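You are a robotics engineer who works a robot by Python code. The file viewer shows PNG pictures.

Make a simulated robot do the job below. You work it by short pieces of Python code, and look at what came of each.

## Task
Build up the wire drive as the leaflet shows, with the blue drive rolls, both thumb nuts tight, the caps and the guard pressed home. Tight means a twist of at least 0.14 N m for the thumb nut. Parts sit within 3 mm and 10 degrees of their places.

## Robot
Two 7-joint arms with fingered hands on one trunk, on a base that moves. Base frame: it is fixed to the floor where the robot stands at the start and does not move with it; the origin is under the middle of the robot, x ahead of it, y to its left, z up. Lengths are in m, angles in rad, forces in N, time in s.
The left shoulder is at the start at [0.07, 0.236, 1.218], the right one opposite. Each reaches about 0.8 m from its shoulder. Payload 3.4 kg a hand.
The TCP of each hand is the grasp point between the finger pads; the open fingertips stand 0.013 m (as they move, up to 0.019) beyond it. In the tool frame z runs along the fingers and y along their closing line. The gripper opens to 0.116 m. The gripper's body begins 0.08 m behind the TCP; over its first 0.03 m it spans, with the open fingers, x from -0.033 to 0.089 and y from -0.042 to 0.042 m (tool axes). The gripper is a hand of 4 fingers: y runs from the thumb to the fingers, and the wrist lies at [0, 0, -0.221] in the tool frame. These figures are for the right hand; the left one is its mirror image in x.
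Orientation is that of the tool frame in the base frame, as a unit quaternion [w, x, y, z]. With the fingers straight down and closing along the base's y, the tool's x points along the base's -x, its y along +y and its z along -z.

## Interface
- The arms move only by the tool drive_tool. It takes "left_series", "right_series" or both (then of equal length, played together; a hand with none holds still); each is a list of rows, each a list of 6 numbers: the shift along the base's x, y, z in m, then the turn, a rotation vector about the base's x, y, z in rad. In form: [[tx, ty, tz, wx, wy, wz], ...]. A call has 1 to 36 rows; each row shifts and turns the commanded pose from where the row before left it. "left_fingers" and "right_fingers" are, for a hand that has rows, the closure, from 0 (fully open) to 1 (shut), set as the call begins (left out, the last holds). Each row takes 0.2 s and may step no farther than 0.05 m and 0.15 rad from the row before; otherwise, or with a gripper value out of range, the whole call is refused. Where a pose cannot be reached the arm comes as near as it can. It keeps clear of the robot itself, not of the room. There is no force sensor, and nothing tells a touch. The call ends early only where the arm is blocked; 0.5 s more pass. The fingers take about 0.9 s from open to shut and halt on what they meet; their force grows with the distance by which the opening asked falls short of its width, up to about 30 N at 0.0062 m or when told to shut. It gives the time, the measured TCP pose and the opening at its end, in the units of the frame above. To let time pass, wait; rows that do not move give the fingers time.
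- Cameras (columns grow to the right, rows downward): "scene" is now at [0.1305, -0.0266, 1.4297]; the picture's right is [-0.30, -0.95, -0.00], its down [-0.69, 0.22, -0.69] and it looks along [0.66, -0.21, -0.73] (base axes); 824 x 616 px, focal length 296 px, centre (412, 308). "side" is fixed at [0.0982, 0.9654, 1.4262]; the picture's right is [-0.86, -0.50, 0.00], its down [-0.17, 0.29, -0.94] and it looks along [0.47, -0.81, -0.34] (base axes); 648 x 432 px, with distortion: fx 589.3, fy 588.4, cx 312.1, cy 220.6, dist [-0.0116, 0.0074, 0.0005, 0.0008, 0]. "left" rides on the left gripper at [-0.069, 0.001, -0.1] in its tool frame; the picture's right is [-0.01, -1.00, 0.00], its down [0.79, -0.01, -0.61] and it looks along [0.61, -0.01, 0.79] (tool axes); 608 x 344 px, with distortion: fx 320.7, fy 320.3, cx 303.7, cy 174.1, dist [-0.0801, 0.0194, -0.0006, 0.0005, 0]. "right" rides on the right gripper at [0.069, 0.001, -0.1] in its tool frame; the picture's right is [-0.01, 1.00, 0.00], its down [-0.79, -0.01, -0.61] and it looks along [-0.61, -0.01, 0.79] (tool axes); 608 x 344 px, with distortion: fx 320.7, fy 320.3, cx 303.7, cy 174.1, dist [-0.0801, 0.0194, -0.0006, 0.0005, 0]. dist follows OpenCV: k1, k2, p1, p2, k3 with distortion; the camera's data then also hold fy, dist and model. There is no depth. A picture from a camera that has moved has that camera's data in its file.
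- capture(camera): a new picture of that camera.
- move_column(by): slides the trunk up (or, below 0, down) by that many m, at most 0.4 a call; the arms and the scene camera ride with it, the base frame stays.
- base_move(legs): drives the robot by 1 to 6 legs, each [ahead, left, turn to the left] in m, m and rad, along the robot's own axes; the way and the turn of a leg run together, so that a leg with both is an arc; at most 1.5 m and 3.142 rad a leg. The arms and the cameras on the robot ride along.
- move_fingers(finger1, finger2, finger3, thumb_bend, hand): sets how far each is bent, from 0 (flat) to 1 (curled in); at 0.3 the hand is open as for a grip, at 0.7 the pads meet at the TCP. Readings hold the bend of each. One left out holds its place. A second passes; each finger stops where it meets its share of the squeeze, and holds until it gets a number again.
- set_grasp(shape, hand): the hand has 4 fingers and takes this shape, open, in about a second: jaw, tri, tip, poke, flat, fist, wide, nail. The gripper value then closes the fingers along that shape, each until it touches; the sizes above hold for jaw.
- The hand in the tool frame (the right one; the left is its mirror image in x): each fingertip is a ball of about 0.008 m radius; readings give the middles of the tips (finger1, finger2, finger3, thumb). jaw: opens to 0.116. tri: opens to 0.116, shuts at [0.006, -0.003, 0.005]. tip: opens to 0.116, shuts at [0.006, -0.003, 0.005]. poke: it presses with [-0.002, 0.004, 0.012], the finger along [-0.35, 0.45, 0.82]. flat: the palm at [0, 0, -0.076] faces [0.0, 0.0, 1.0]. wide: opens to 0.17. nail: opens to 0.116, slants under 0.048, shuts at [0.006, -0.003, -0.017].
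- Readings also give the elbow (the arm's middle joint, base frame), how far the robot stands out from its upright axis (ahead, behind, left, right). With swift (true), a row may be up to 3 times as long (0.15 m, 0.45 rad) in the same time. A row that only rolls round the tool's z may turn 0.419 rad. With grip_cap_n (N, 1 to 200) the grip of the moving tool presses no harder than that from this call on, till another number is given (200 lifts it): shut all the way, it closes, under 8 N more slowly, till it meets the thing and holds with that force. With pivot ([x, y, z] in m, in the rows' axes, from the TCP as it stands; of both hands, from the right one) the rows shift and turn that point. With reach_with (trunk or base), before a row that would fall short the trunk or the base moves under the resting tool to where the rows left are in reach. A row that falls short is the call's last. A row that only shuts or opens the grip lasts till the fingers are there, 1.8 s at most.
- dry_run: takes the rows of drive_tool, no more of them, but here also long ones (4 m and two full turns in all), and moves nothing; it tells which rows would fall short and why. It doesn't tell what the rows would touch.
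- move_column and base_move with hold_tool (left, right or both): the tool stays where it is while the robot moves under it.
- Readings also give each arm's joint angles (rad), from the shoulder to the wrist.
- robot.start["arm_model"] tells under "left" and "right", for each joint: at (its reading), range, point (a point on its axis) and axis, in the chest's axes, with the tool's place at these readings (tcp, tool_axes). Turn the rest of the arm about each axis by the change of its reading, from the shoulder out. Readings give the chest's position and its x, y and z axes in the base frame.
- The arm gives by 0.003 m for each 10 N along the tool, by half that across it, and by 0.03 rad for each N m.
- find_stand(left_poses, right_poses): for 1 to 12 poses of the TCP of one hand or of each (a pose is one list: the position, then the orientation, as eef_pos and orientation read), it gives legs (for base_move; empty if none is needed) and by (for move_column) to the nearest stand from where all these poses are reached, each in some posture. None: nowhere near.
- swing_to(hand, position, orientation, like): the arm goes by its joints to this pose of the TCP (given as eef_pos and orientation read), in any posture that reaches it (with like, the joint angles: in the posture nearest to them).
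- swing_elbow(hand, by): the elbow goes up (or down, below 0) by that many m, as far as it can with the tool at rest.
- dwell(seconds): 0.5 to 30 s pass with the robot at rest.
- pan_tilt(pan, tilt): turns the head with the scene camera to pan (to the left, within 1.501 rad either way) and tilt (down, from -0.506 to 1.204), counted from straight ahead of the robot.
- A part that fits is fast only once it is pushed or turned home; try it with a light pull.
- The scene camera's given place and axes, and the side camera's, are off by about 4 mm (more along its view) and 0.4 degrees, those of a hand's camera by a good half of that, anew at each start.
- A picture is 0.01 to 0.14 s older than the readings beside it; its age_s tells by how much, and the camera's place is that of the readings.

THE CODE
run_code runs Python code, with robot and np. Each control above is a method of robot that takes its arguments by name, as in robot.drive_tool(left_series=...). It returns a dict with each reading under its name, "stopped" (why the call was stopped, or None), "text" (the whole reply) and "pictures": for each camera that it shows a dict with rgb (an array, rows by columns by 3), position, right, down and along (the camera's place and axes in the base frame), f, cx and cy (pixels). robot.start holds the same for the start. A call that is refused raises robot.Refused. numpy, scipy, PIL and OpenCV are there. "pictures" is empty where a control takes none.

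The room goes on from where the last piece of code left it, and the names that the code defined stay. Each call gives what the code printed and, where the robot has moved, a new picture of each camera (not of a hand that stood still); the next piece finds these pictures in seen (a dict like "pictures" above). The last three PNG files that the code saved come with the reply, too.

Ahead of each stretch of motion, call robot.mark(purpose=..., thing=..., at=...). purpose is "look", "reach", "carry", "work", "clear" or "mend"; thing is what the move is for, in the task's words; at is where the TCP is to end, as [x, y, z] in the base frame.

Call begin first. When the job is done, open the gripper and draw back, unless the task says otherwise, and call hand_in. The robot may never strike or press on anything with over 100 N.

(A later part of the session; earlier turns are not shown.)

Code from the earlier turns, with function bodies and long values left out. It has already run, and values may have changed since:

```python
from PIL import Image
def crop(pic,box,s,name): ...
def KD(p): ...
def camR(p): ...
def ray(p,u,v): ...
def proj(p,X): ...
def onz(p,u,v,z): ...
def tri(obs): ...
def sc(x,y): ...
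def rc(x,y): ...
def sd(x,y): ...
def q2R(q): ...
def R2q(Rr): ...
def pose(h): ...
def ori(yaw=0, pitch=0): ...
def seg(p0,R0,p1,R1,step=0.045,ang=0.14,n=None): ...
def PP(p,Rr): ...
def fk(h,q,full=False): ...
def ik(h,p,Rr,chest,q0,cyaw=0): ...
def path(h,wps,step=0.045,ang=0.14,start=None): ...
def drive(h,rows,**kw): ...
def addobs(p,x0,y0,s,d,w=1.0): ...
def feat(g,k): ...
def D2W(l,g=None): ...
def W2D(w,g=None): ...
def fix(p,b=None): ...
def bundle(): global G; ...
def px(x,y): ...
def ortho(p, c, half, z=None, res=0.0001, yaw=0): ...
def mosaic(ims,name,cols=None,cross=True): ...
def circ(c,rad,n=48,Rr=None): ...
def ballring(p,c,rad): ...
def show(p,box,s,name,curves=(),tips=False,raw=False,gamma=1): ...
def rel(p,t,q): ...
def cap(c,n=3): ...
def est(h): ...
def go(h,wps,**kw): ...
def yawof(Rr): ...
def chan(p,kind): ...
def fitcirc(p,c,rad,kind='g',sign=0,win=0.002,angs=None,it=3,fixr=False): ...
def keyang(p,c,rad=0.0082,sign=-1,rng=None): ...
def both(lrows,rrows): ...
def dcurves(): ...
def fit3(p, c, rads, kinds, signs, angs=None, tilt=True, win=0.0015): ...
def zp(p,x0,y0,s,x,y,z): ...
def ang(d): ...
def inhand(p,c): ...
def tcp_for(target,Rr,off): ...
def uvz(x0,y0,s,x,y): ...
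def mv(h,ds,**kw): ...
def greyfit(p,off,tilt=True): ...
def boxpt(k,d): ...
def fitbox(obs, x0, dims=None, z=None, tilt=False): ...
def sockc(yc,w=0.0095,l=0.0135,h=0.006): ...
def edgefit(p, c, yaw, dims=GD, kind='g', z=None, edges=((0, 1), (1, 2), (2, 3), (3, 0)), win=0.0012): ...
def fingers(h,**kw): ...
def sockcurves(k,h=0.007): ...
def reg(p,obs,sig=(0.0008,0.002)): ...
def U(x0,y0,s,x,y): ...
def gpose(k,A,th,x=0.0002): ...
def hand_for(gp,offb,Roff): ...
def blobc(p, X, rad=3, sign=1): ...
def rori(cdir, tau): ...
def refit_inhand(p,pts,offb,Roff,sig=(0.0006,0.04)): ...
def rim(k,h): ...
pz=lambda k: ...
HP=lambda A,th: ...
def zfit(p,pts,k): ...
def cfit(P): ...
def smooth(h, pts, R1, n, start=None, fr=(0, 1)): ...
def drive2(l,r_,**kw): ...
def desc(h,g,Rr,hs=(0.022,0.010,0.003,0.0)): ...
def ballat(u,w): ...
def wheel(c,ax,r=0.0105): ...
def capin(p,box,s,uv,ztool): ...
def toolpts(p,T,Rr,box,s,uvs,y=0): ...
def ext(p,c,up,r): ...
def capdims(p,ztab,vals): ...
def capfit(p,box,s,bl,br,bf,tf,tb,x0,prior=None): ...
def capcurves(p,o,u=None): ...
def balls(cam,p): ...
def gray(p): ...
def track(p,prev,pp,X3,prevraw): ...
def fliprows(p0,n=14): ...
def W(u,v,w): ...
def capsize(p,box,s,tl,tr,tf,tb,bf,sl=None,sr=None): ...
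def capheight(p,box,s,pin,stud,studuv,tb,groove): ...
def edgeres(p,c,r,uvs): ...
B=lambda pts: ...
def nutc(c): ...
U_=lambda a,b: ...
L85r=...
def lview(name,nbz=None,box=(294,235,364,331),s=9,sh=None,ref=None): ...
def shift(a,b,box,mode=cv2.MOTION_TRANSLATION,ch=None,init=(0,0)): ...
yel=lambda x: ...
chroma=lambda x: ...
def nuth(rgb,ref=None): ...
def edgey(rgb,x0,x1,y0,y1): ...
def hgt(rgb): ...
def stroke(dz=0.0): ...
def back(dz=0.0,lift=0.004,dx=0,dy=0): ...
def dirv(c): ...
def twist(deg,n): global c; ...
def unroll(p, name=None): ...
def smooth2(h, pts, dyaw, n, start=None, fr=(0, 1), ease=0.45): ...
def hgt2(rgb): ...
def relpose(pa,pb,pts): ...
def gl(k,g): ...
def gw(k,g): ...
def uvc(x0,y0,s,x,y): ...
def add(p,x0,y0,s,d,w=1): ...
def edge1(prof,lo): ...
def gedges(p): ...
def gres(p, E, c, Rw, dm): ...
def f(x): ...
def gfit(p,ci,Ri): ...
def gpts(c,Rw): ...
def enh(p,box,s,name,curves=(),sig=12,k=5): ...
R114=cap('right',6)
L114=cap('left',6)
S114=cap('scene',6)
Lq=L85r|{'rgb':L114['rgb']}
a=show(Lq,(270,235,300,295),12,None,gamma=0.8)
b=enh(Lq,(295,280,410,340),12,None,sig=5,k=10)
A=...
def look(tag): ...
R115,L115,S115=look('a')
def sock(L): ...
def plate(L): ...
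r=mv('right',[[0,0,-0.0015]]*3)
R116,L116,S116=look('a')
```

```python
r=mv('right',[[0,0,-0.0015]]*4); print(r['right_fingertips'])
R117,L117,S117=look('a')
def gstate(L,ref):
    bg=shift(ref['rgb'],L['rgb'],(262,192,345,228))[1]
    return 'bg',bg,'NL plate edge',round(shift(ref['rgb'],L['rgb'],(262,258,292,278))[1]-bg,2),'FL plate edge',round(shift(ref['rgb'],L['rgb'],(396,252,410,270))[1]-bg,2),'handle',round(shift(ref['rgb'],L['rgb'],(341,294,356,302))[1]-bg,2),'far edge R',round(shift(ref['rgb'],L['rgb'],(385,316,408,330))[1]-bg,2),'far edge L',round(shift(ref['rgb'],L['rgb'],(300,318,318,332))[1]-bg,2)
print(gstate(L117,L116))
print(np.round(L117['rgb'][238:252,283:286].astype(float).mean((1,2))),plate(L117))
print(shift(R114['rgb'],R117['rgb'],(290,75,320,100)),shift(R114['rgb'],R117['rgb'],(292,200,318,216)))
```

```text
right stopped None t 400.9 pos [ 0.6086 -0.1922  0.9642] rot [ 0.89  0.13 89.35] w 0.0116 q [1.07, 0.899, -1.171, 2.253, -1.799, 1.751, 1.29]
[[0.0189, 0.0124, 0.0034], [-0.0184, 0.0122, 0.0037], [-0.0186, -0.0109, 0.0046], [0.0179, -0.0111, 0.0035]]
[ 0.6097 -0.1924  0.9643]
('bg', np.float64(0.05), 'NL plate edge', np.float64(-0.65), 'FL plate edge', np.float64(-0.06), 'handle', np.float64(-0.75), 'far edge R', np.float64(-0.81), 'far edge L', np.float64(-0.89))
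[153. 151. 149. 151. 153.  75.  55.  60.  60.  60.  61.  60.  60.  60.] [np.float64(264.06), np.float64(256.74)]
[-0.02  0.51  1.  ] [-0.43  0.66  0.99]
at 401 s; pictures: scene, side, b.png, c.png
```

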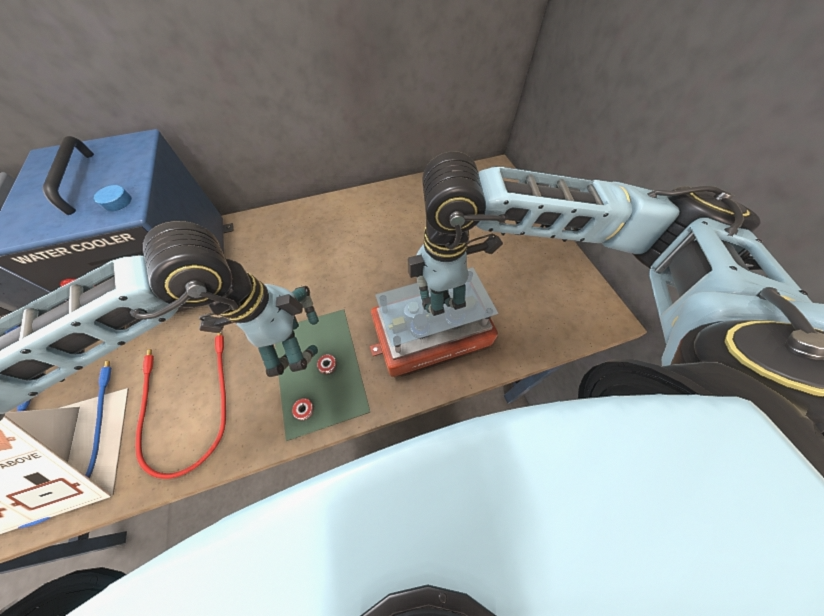

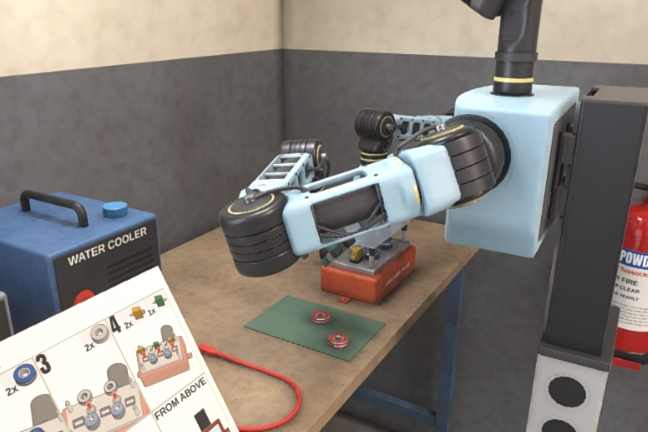

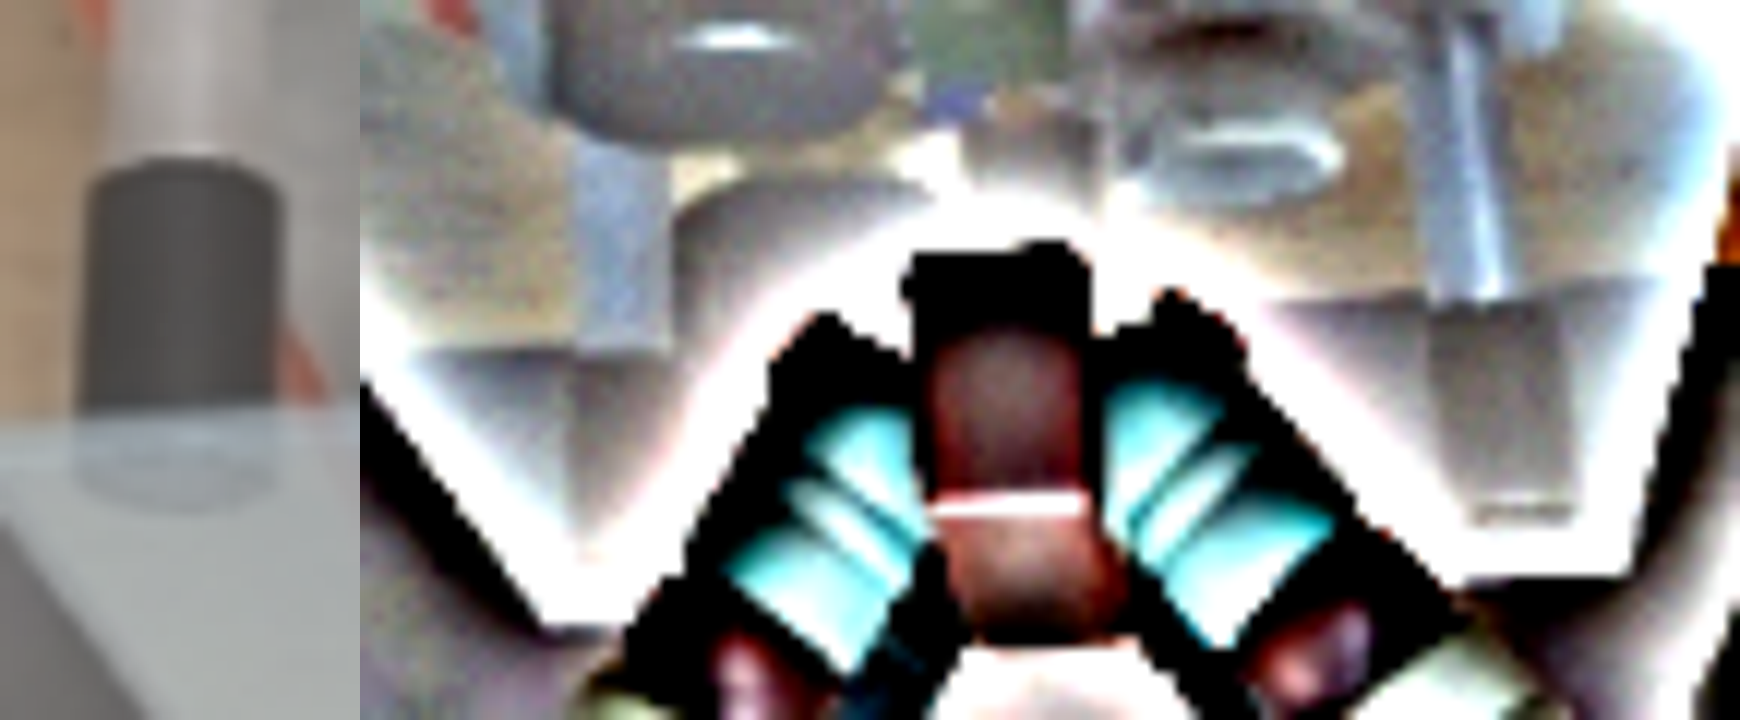

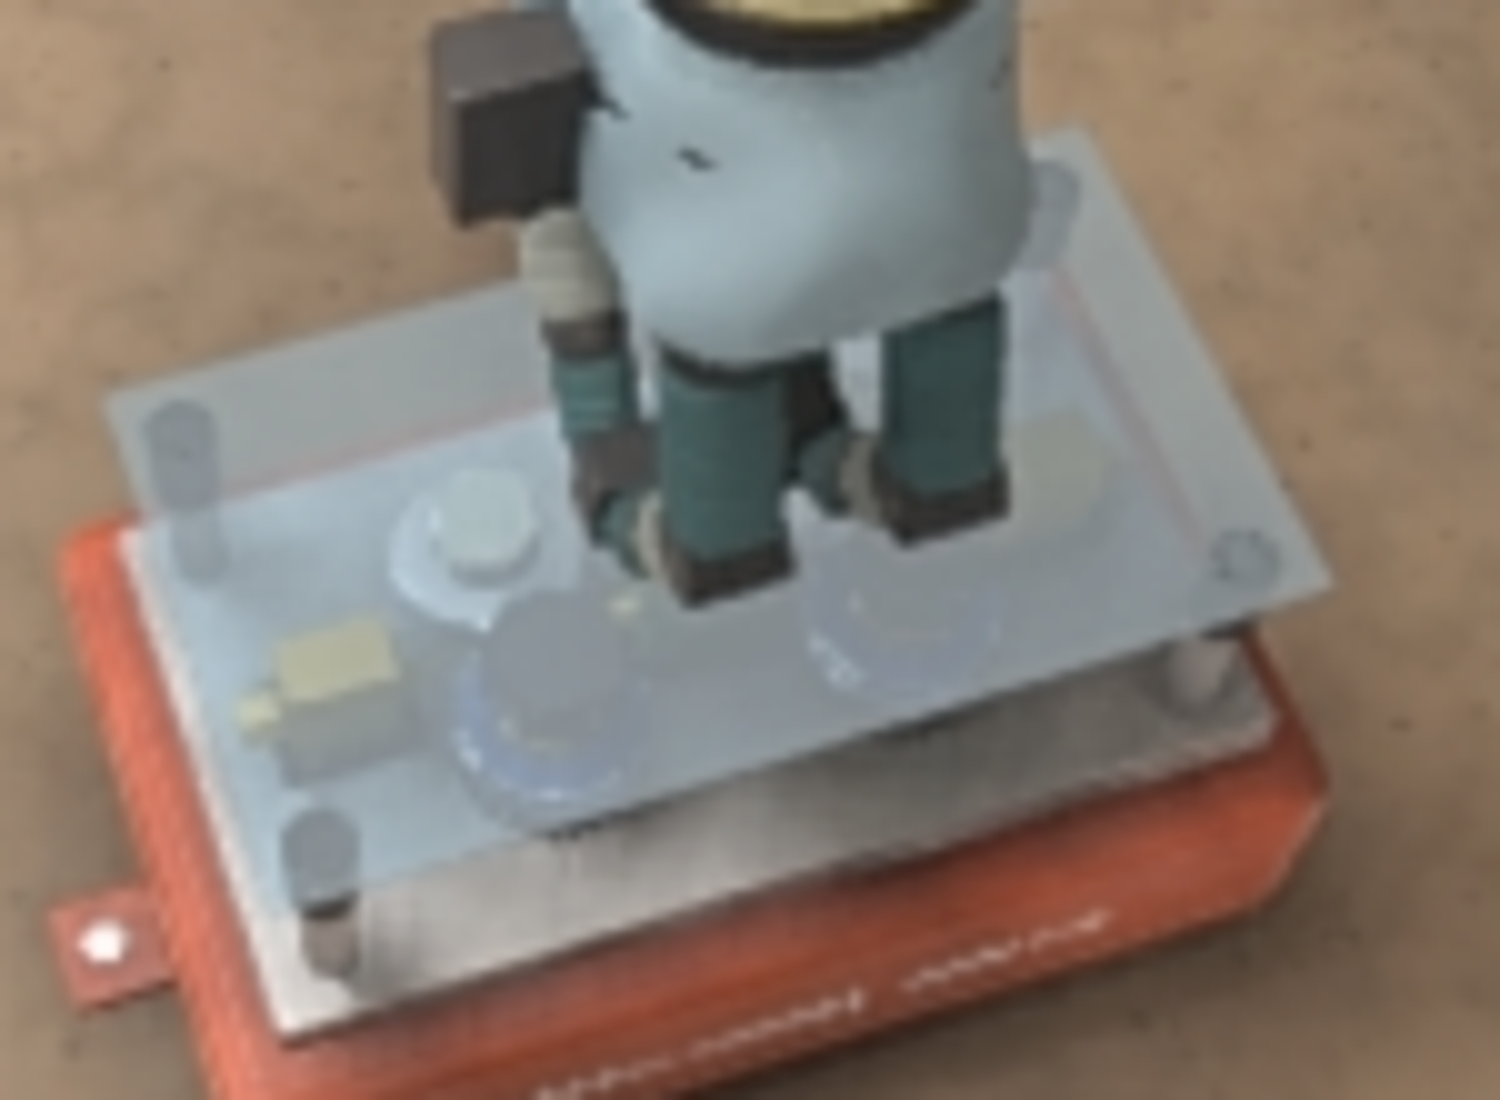

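```python
r=mv('right',[[0,0,-0.0017]]*3); print(r['right_fingertips'])
R118,L118,S118=look('a')
print(gstate(L118,L117))
print(np.round(L118['rgb'][238:252,283:286].astype(float).mean((1,2))),plate(L118))
print(shift(R114['rgb'],R118['rgb'],(290,75,320,100)),shift(R114['rgb'],R118['rgb'],(292,200,318,216)))
```

```text
right stopped None t 401.6 pos [ 0.6088 -0.1922  0.9637] rot [ 0.89  0.   89.35] w 0.012 q [1.07, 0.899, -1.173, 2.246, -1.803, 1.749, 1.281]
[[0.0189, 0.0124, 0.0034], [-0.0184, 0.0122, 0.0037], [-0.0186, -0.0109, 0.0046], [0.0179, -0.0111, 0.0035]]
[ 0.6099 -0.1924  0.9639]
('bg', np.float64(-0.09), 'NL plate edge', np.float64(0.01), 'FL plate edge', np.float64(0.13), 'handle', np.float64(-0.16), 'far edge R', np.float64(-0.21), 'far edge L', np.float64(-0.03))
[147. 146. 147. 147. 125.  67.  56.  59.  60.  60.  60.  61.  61.  61.] [np.float64(264.02), np.float64(260.94)]
[-0.1   0.85  1.  ] [0.13 1.35 0.99]
at 402 s; pictures: scene, side, b.png, c.png
```

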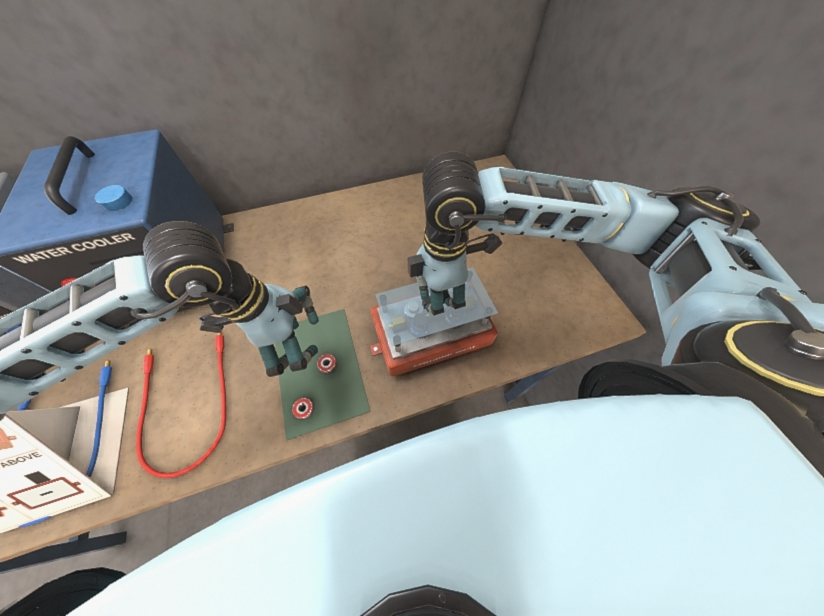

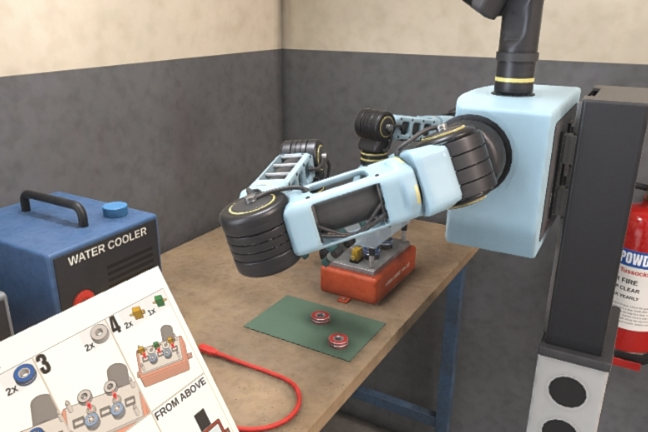

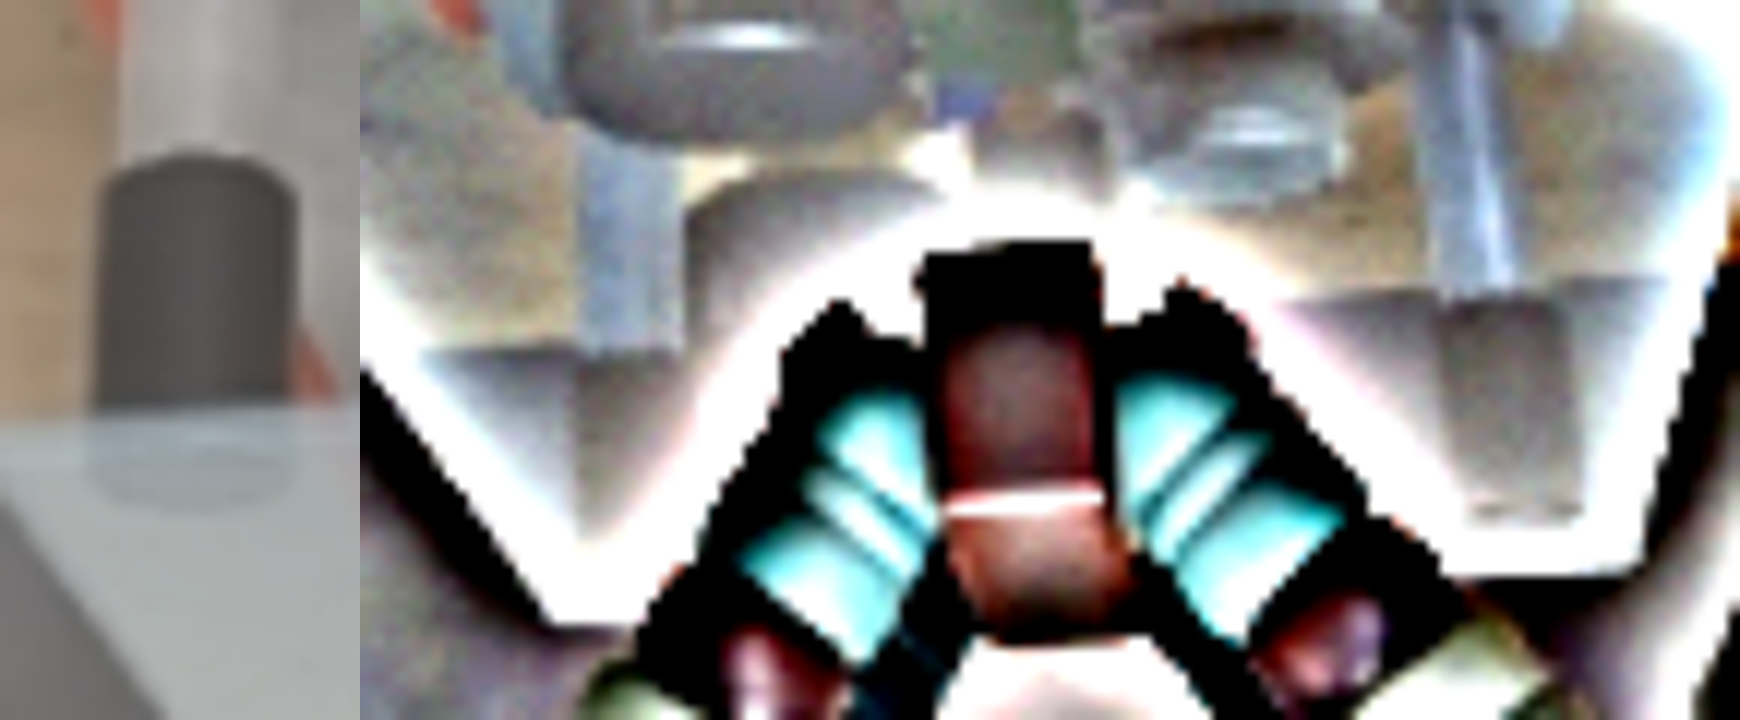

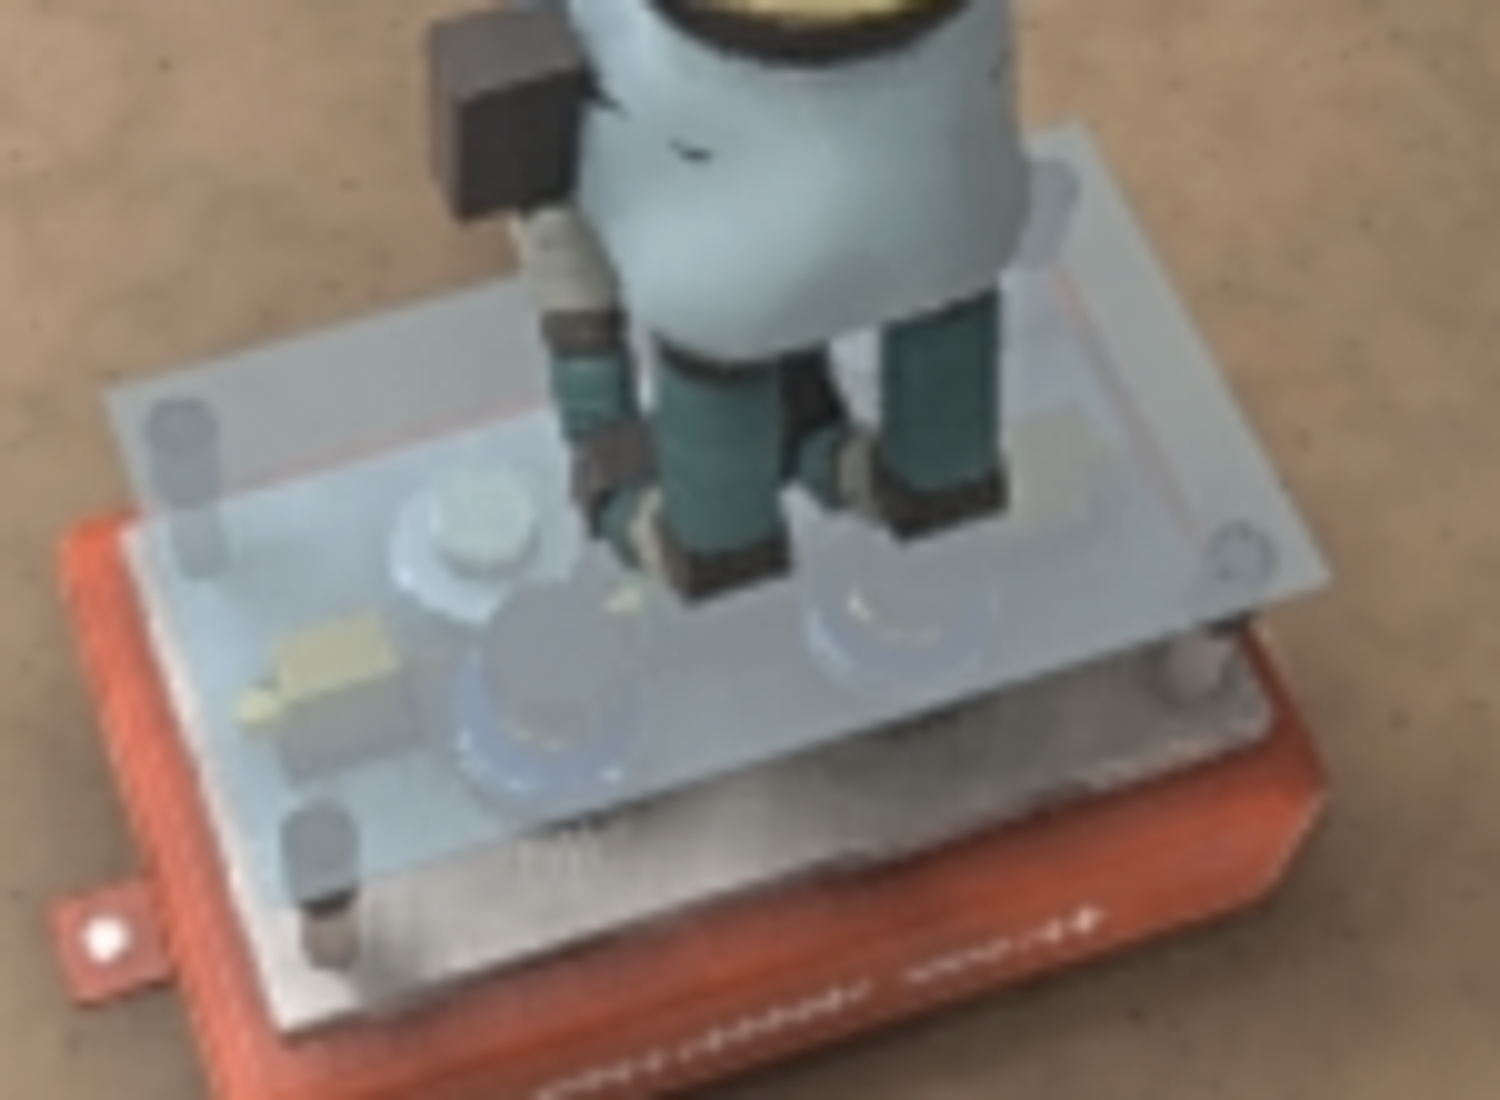

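```python
robot.mark(purpose="work",thing="guard: light pull to check that it is fast",at=[0.609,-0.1920,0.9662])
r=mv('right',[[0,0,0.005],[0,0,0.005],[0,0,0.0025],[0,0,0.0012]]); print(r['right_fingertips'])
R119,L119,S119=look('a')
print(gstate(L119,L118)); print(gstate(L119,L116))
print(np.round(L119['rgb'][238:252,283:286].astype(float).mean((1,2))),plate(L119))
print(shift(R114['rgb'],R119['rgb'],(290,75,320,100)),shift(R114['rgb'],R119['rgb'],(292,200,318,216)))
```

```text
right stopped None t 402.5 pos [ 0.6088 -0.1922  0.9645] rot [ 1.27  0.38 89.35] w 0.0119 q [1.073, 0.895, -1.169, 2.251, -1.792, 1.758, 1.292]
[[0.0189, 0.0124, 0.0034], [-0.0184, 0.0122, 0.0037], [-0.0186, -0.0109, 0.0046], [0.0179, -0.0111, 0.0035]]
[ 0.6095 -0.1924  0.9642]
('bg', np.float64(-0.07), 'NL plate edge', np.float64(0.04), 'FL plate edge', np.float64(0.03), 'handle', np.float64(0.36), 'far edge R', np.float64(0.56), 'far edge L', np.float64(0.3))
('bg', np.float64(-0.09), 'NL plate edge', np.float64(-0.62), 'FL plate edge', np.float64(0.08), 'handle', np.float64(-0.55), 'far edge R', np.float64(-0.53), 'far edge L', np.float64(-0.59))
[156. 155. 154. 152. 112.  63.  60.  62.  62.  62.  62.  62.  61.  62.] [np.float64(263.87), np.float64(260.88)]
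[ 0.09 -0.    1.  ] [0.28 0.11 0.99]
at 402 s; pictures: scene, side, b.png, c.png
```

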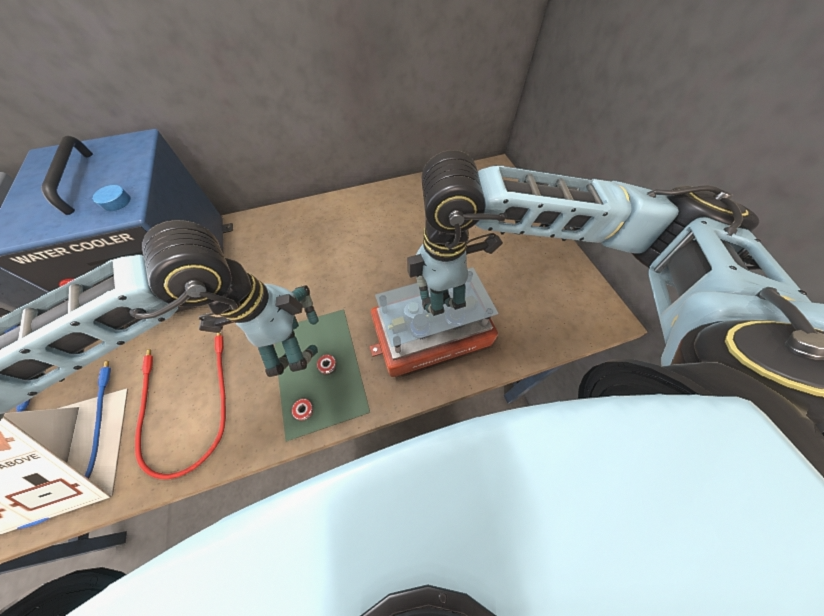

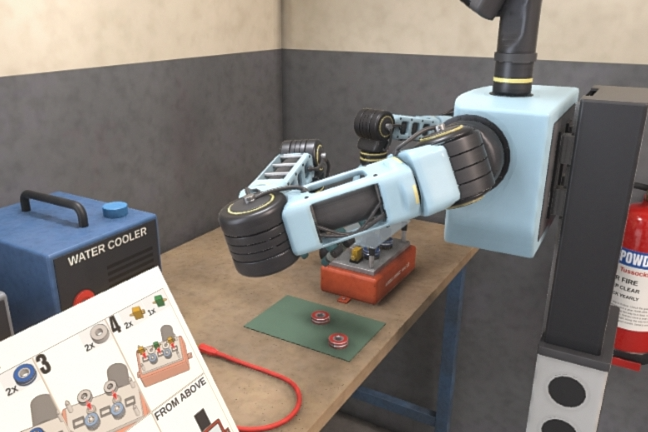

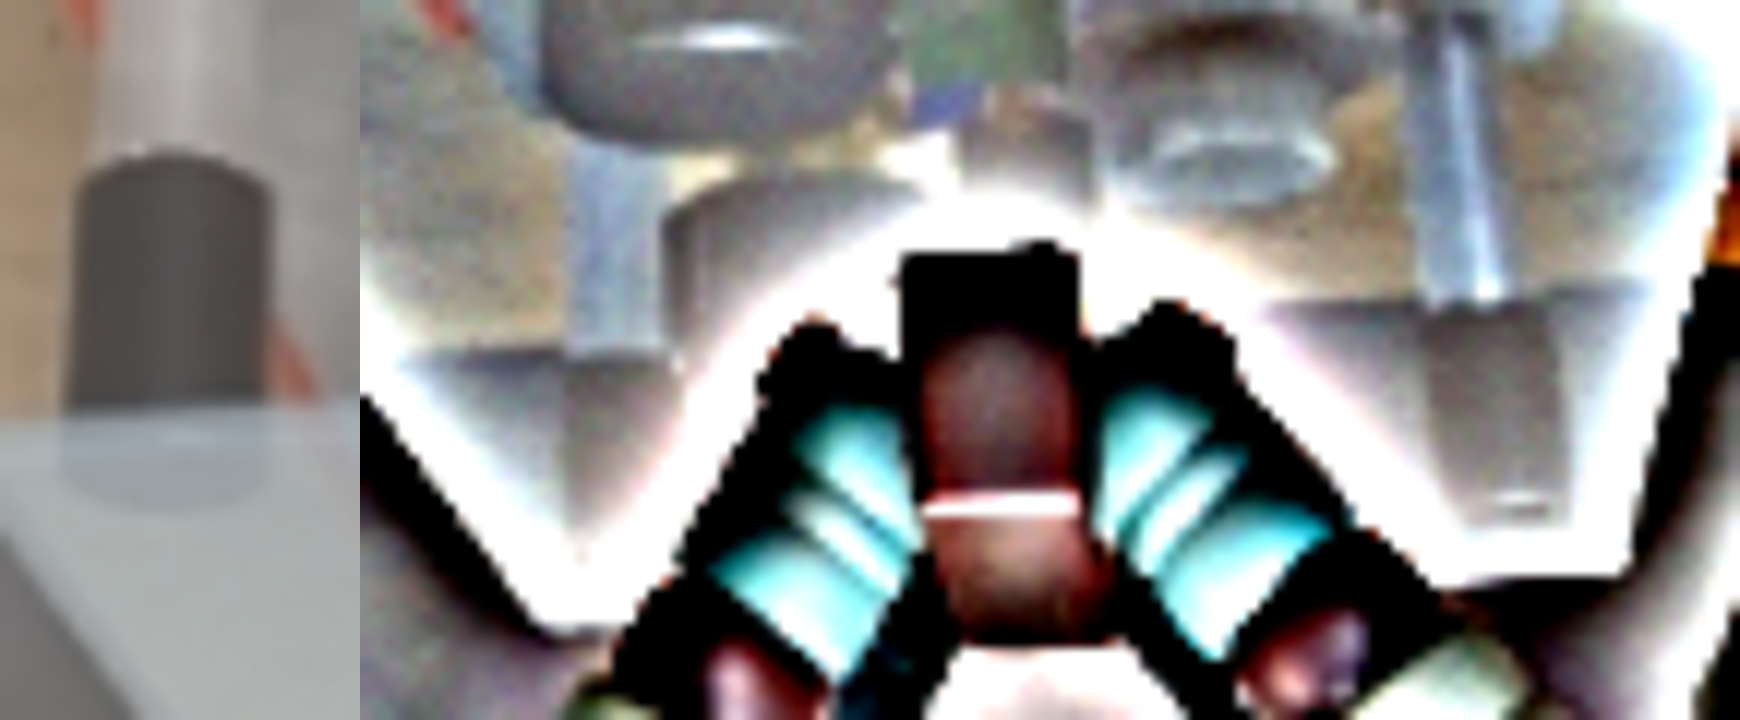

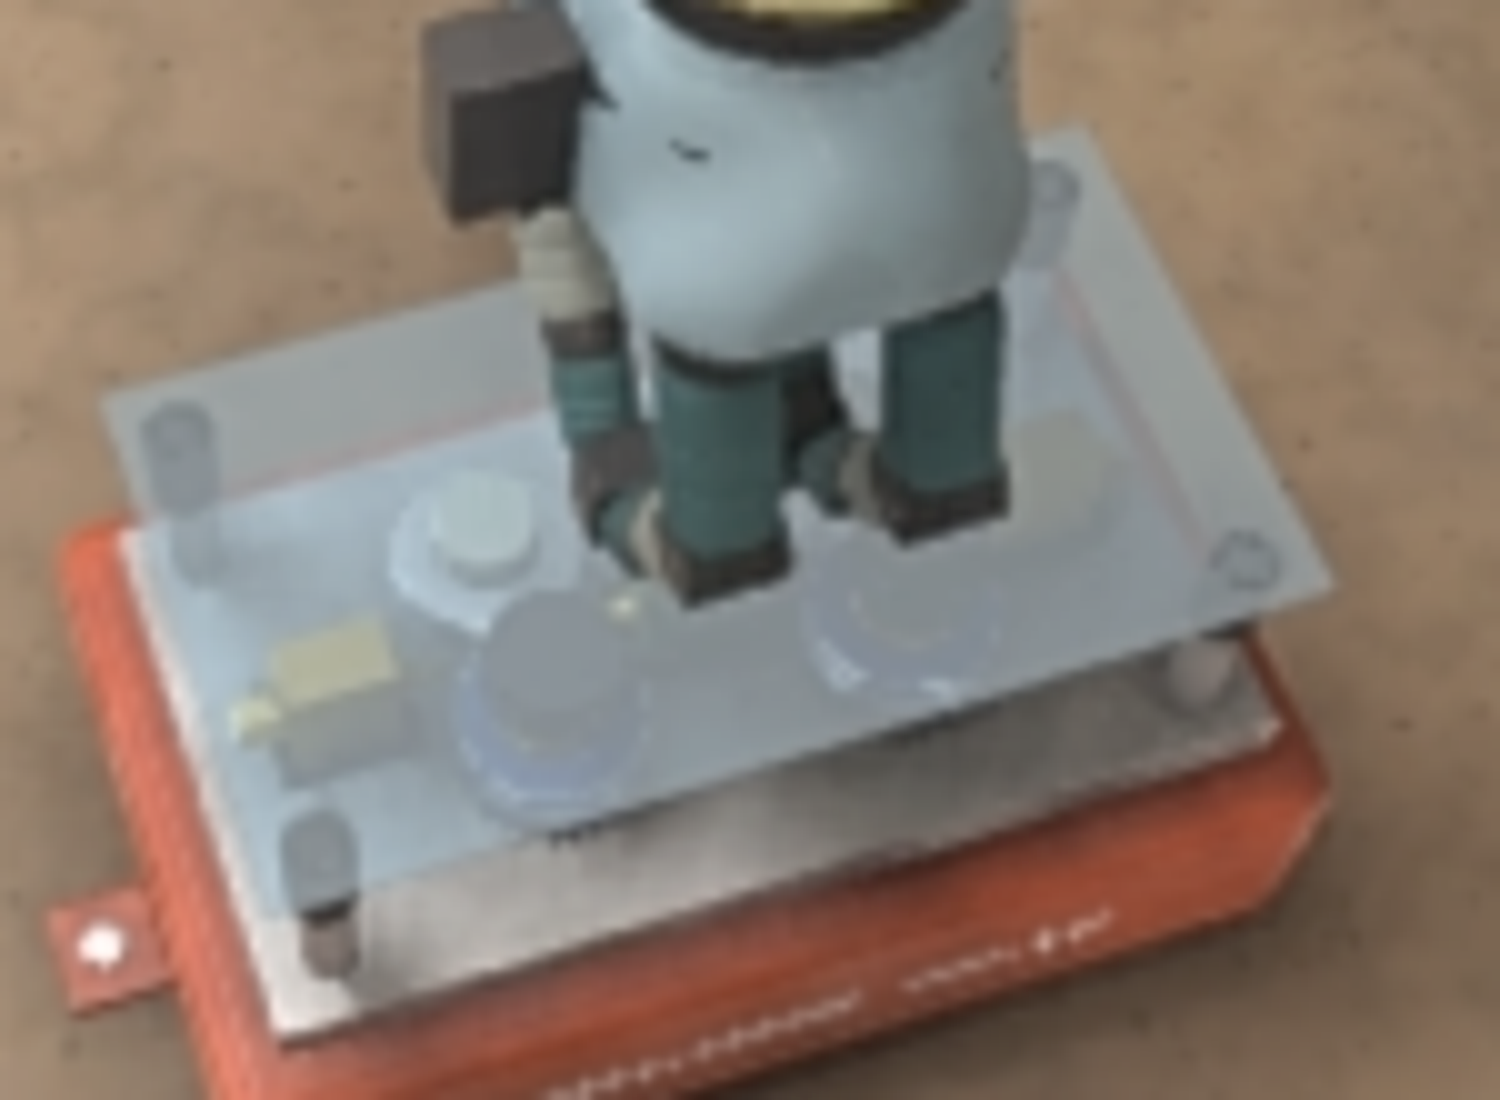

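```python
robot.mark(purpose="clear",thing="guard",at=[0.60,-0.205,1.03])
rr=[[0]*6,[0,0,0.012,0,0,0],[-0.002,-0.003,0.024,0,0,0],[-0.006,-0.010,0.028,0,0,0]]
r=drive2([[0.0]*6]*4,[list(map(float,x)) for x in rr],right_fingers=0.45,left_fingers=0.0)
R120=cap('right',6); L120=L85r|{'rgb':cap('left',6)['rgb']}; S120=cap('scene',6)
print(gstate(L120,L119))
show(L120,(255,185,430,335),9,'a.png',gamma=0.8)
enh(L120,(255,215,430,335),9,'b.png',sig=6,k=7)
show(R120,(100,0,510,344),3.5,'c.png',gamma=0.9)
```

```text
left stopped None t 404.7 pos [0.6099 0.0391 0.958 ] w 0.1152 q [1.175, 0.827, -1.325, 2.18, -1.707, 1.447, 1.091] tips [[-0.0191, 0.0655, 0.0034], [0.0196, 0.0664, 0.0051], [0.0183, -0.0662, 0.005], [-0.019, -0.0662, 0.0044]]
right stopped None t 404.7 pos [ 0.6029 -0.2035  1.0298] w 0.064 q [1.225, 0.946, -1.101, 2.292, -1.585, 1.836, 1.318] tips [[0.0197, 0.041, 0.0049], [-0.0192, 0.04, 0.0048], [-0.0186, -0.0397, 0.0049], [0.018, -0.04, 0.0054]]
('bg', np.float64(0.39), 'NL plate edge', np.float64(-0.08), 'FL plate edge', np.float64(-10.39), 'handle', np.float64(-0.26), 'far edge R', np.float64(-0.35), 'far edge L', np.float64(-0.3))
at 405 s; pictures: scene, right, left, side, a.png, b.png, c.png
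```

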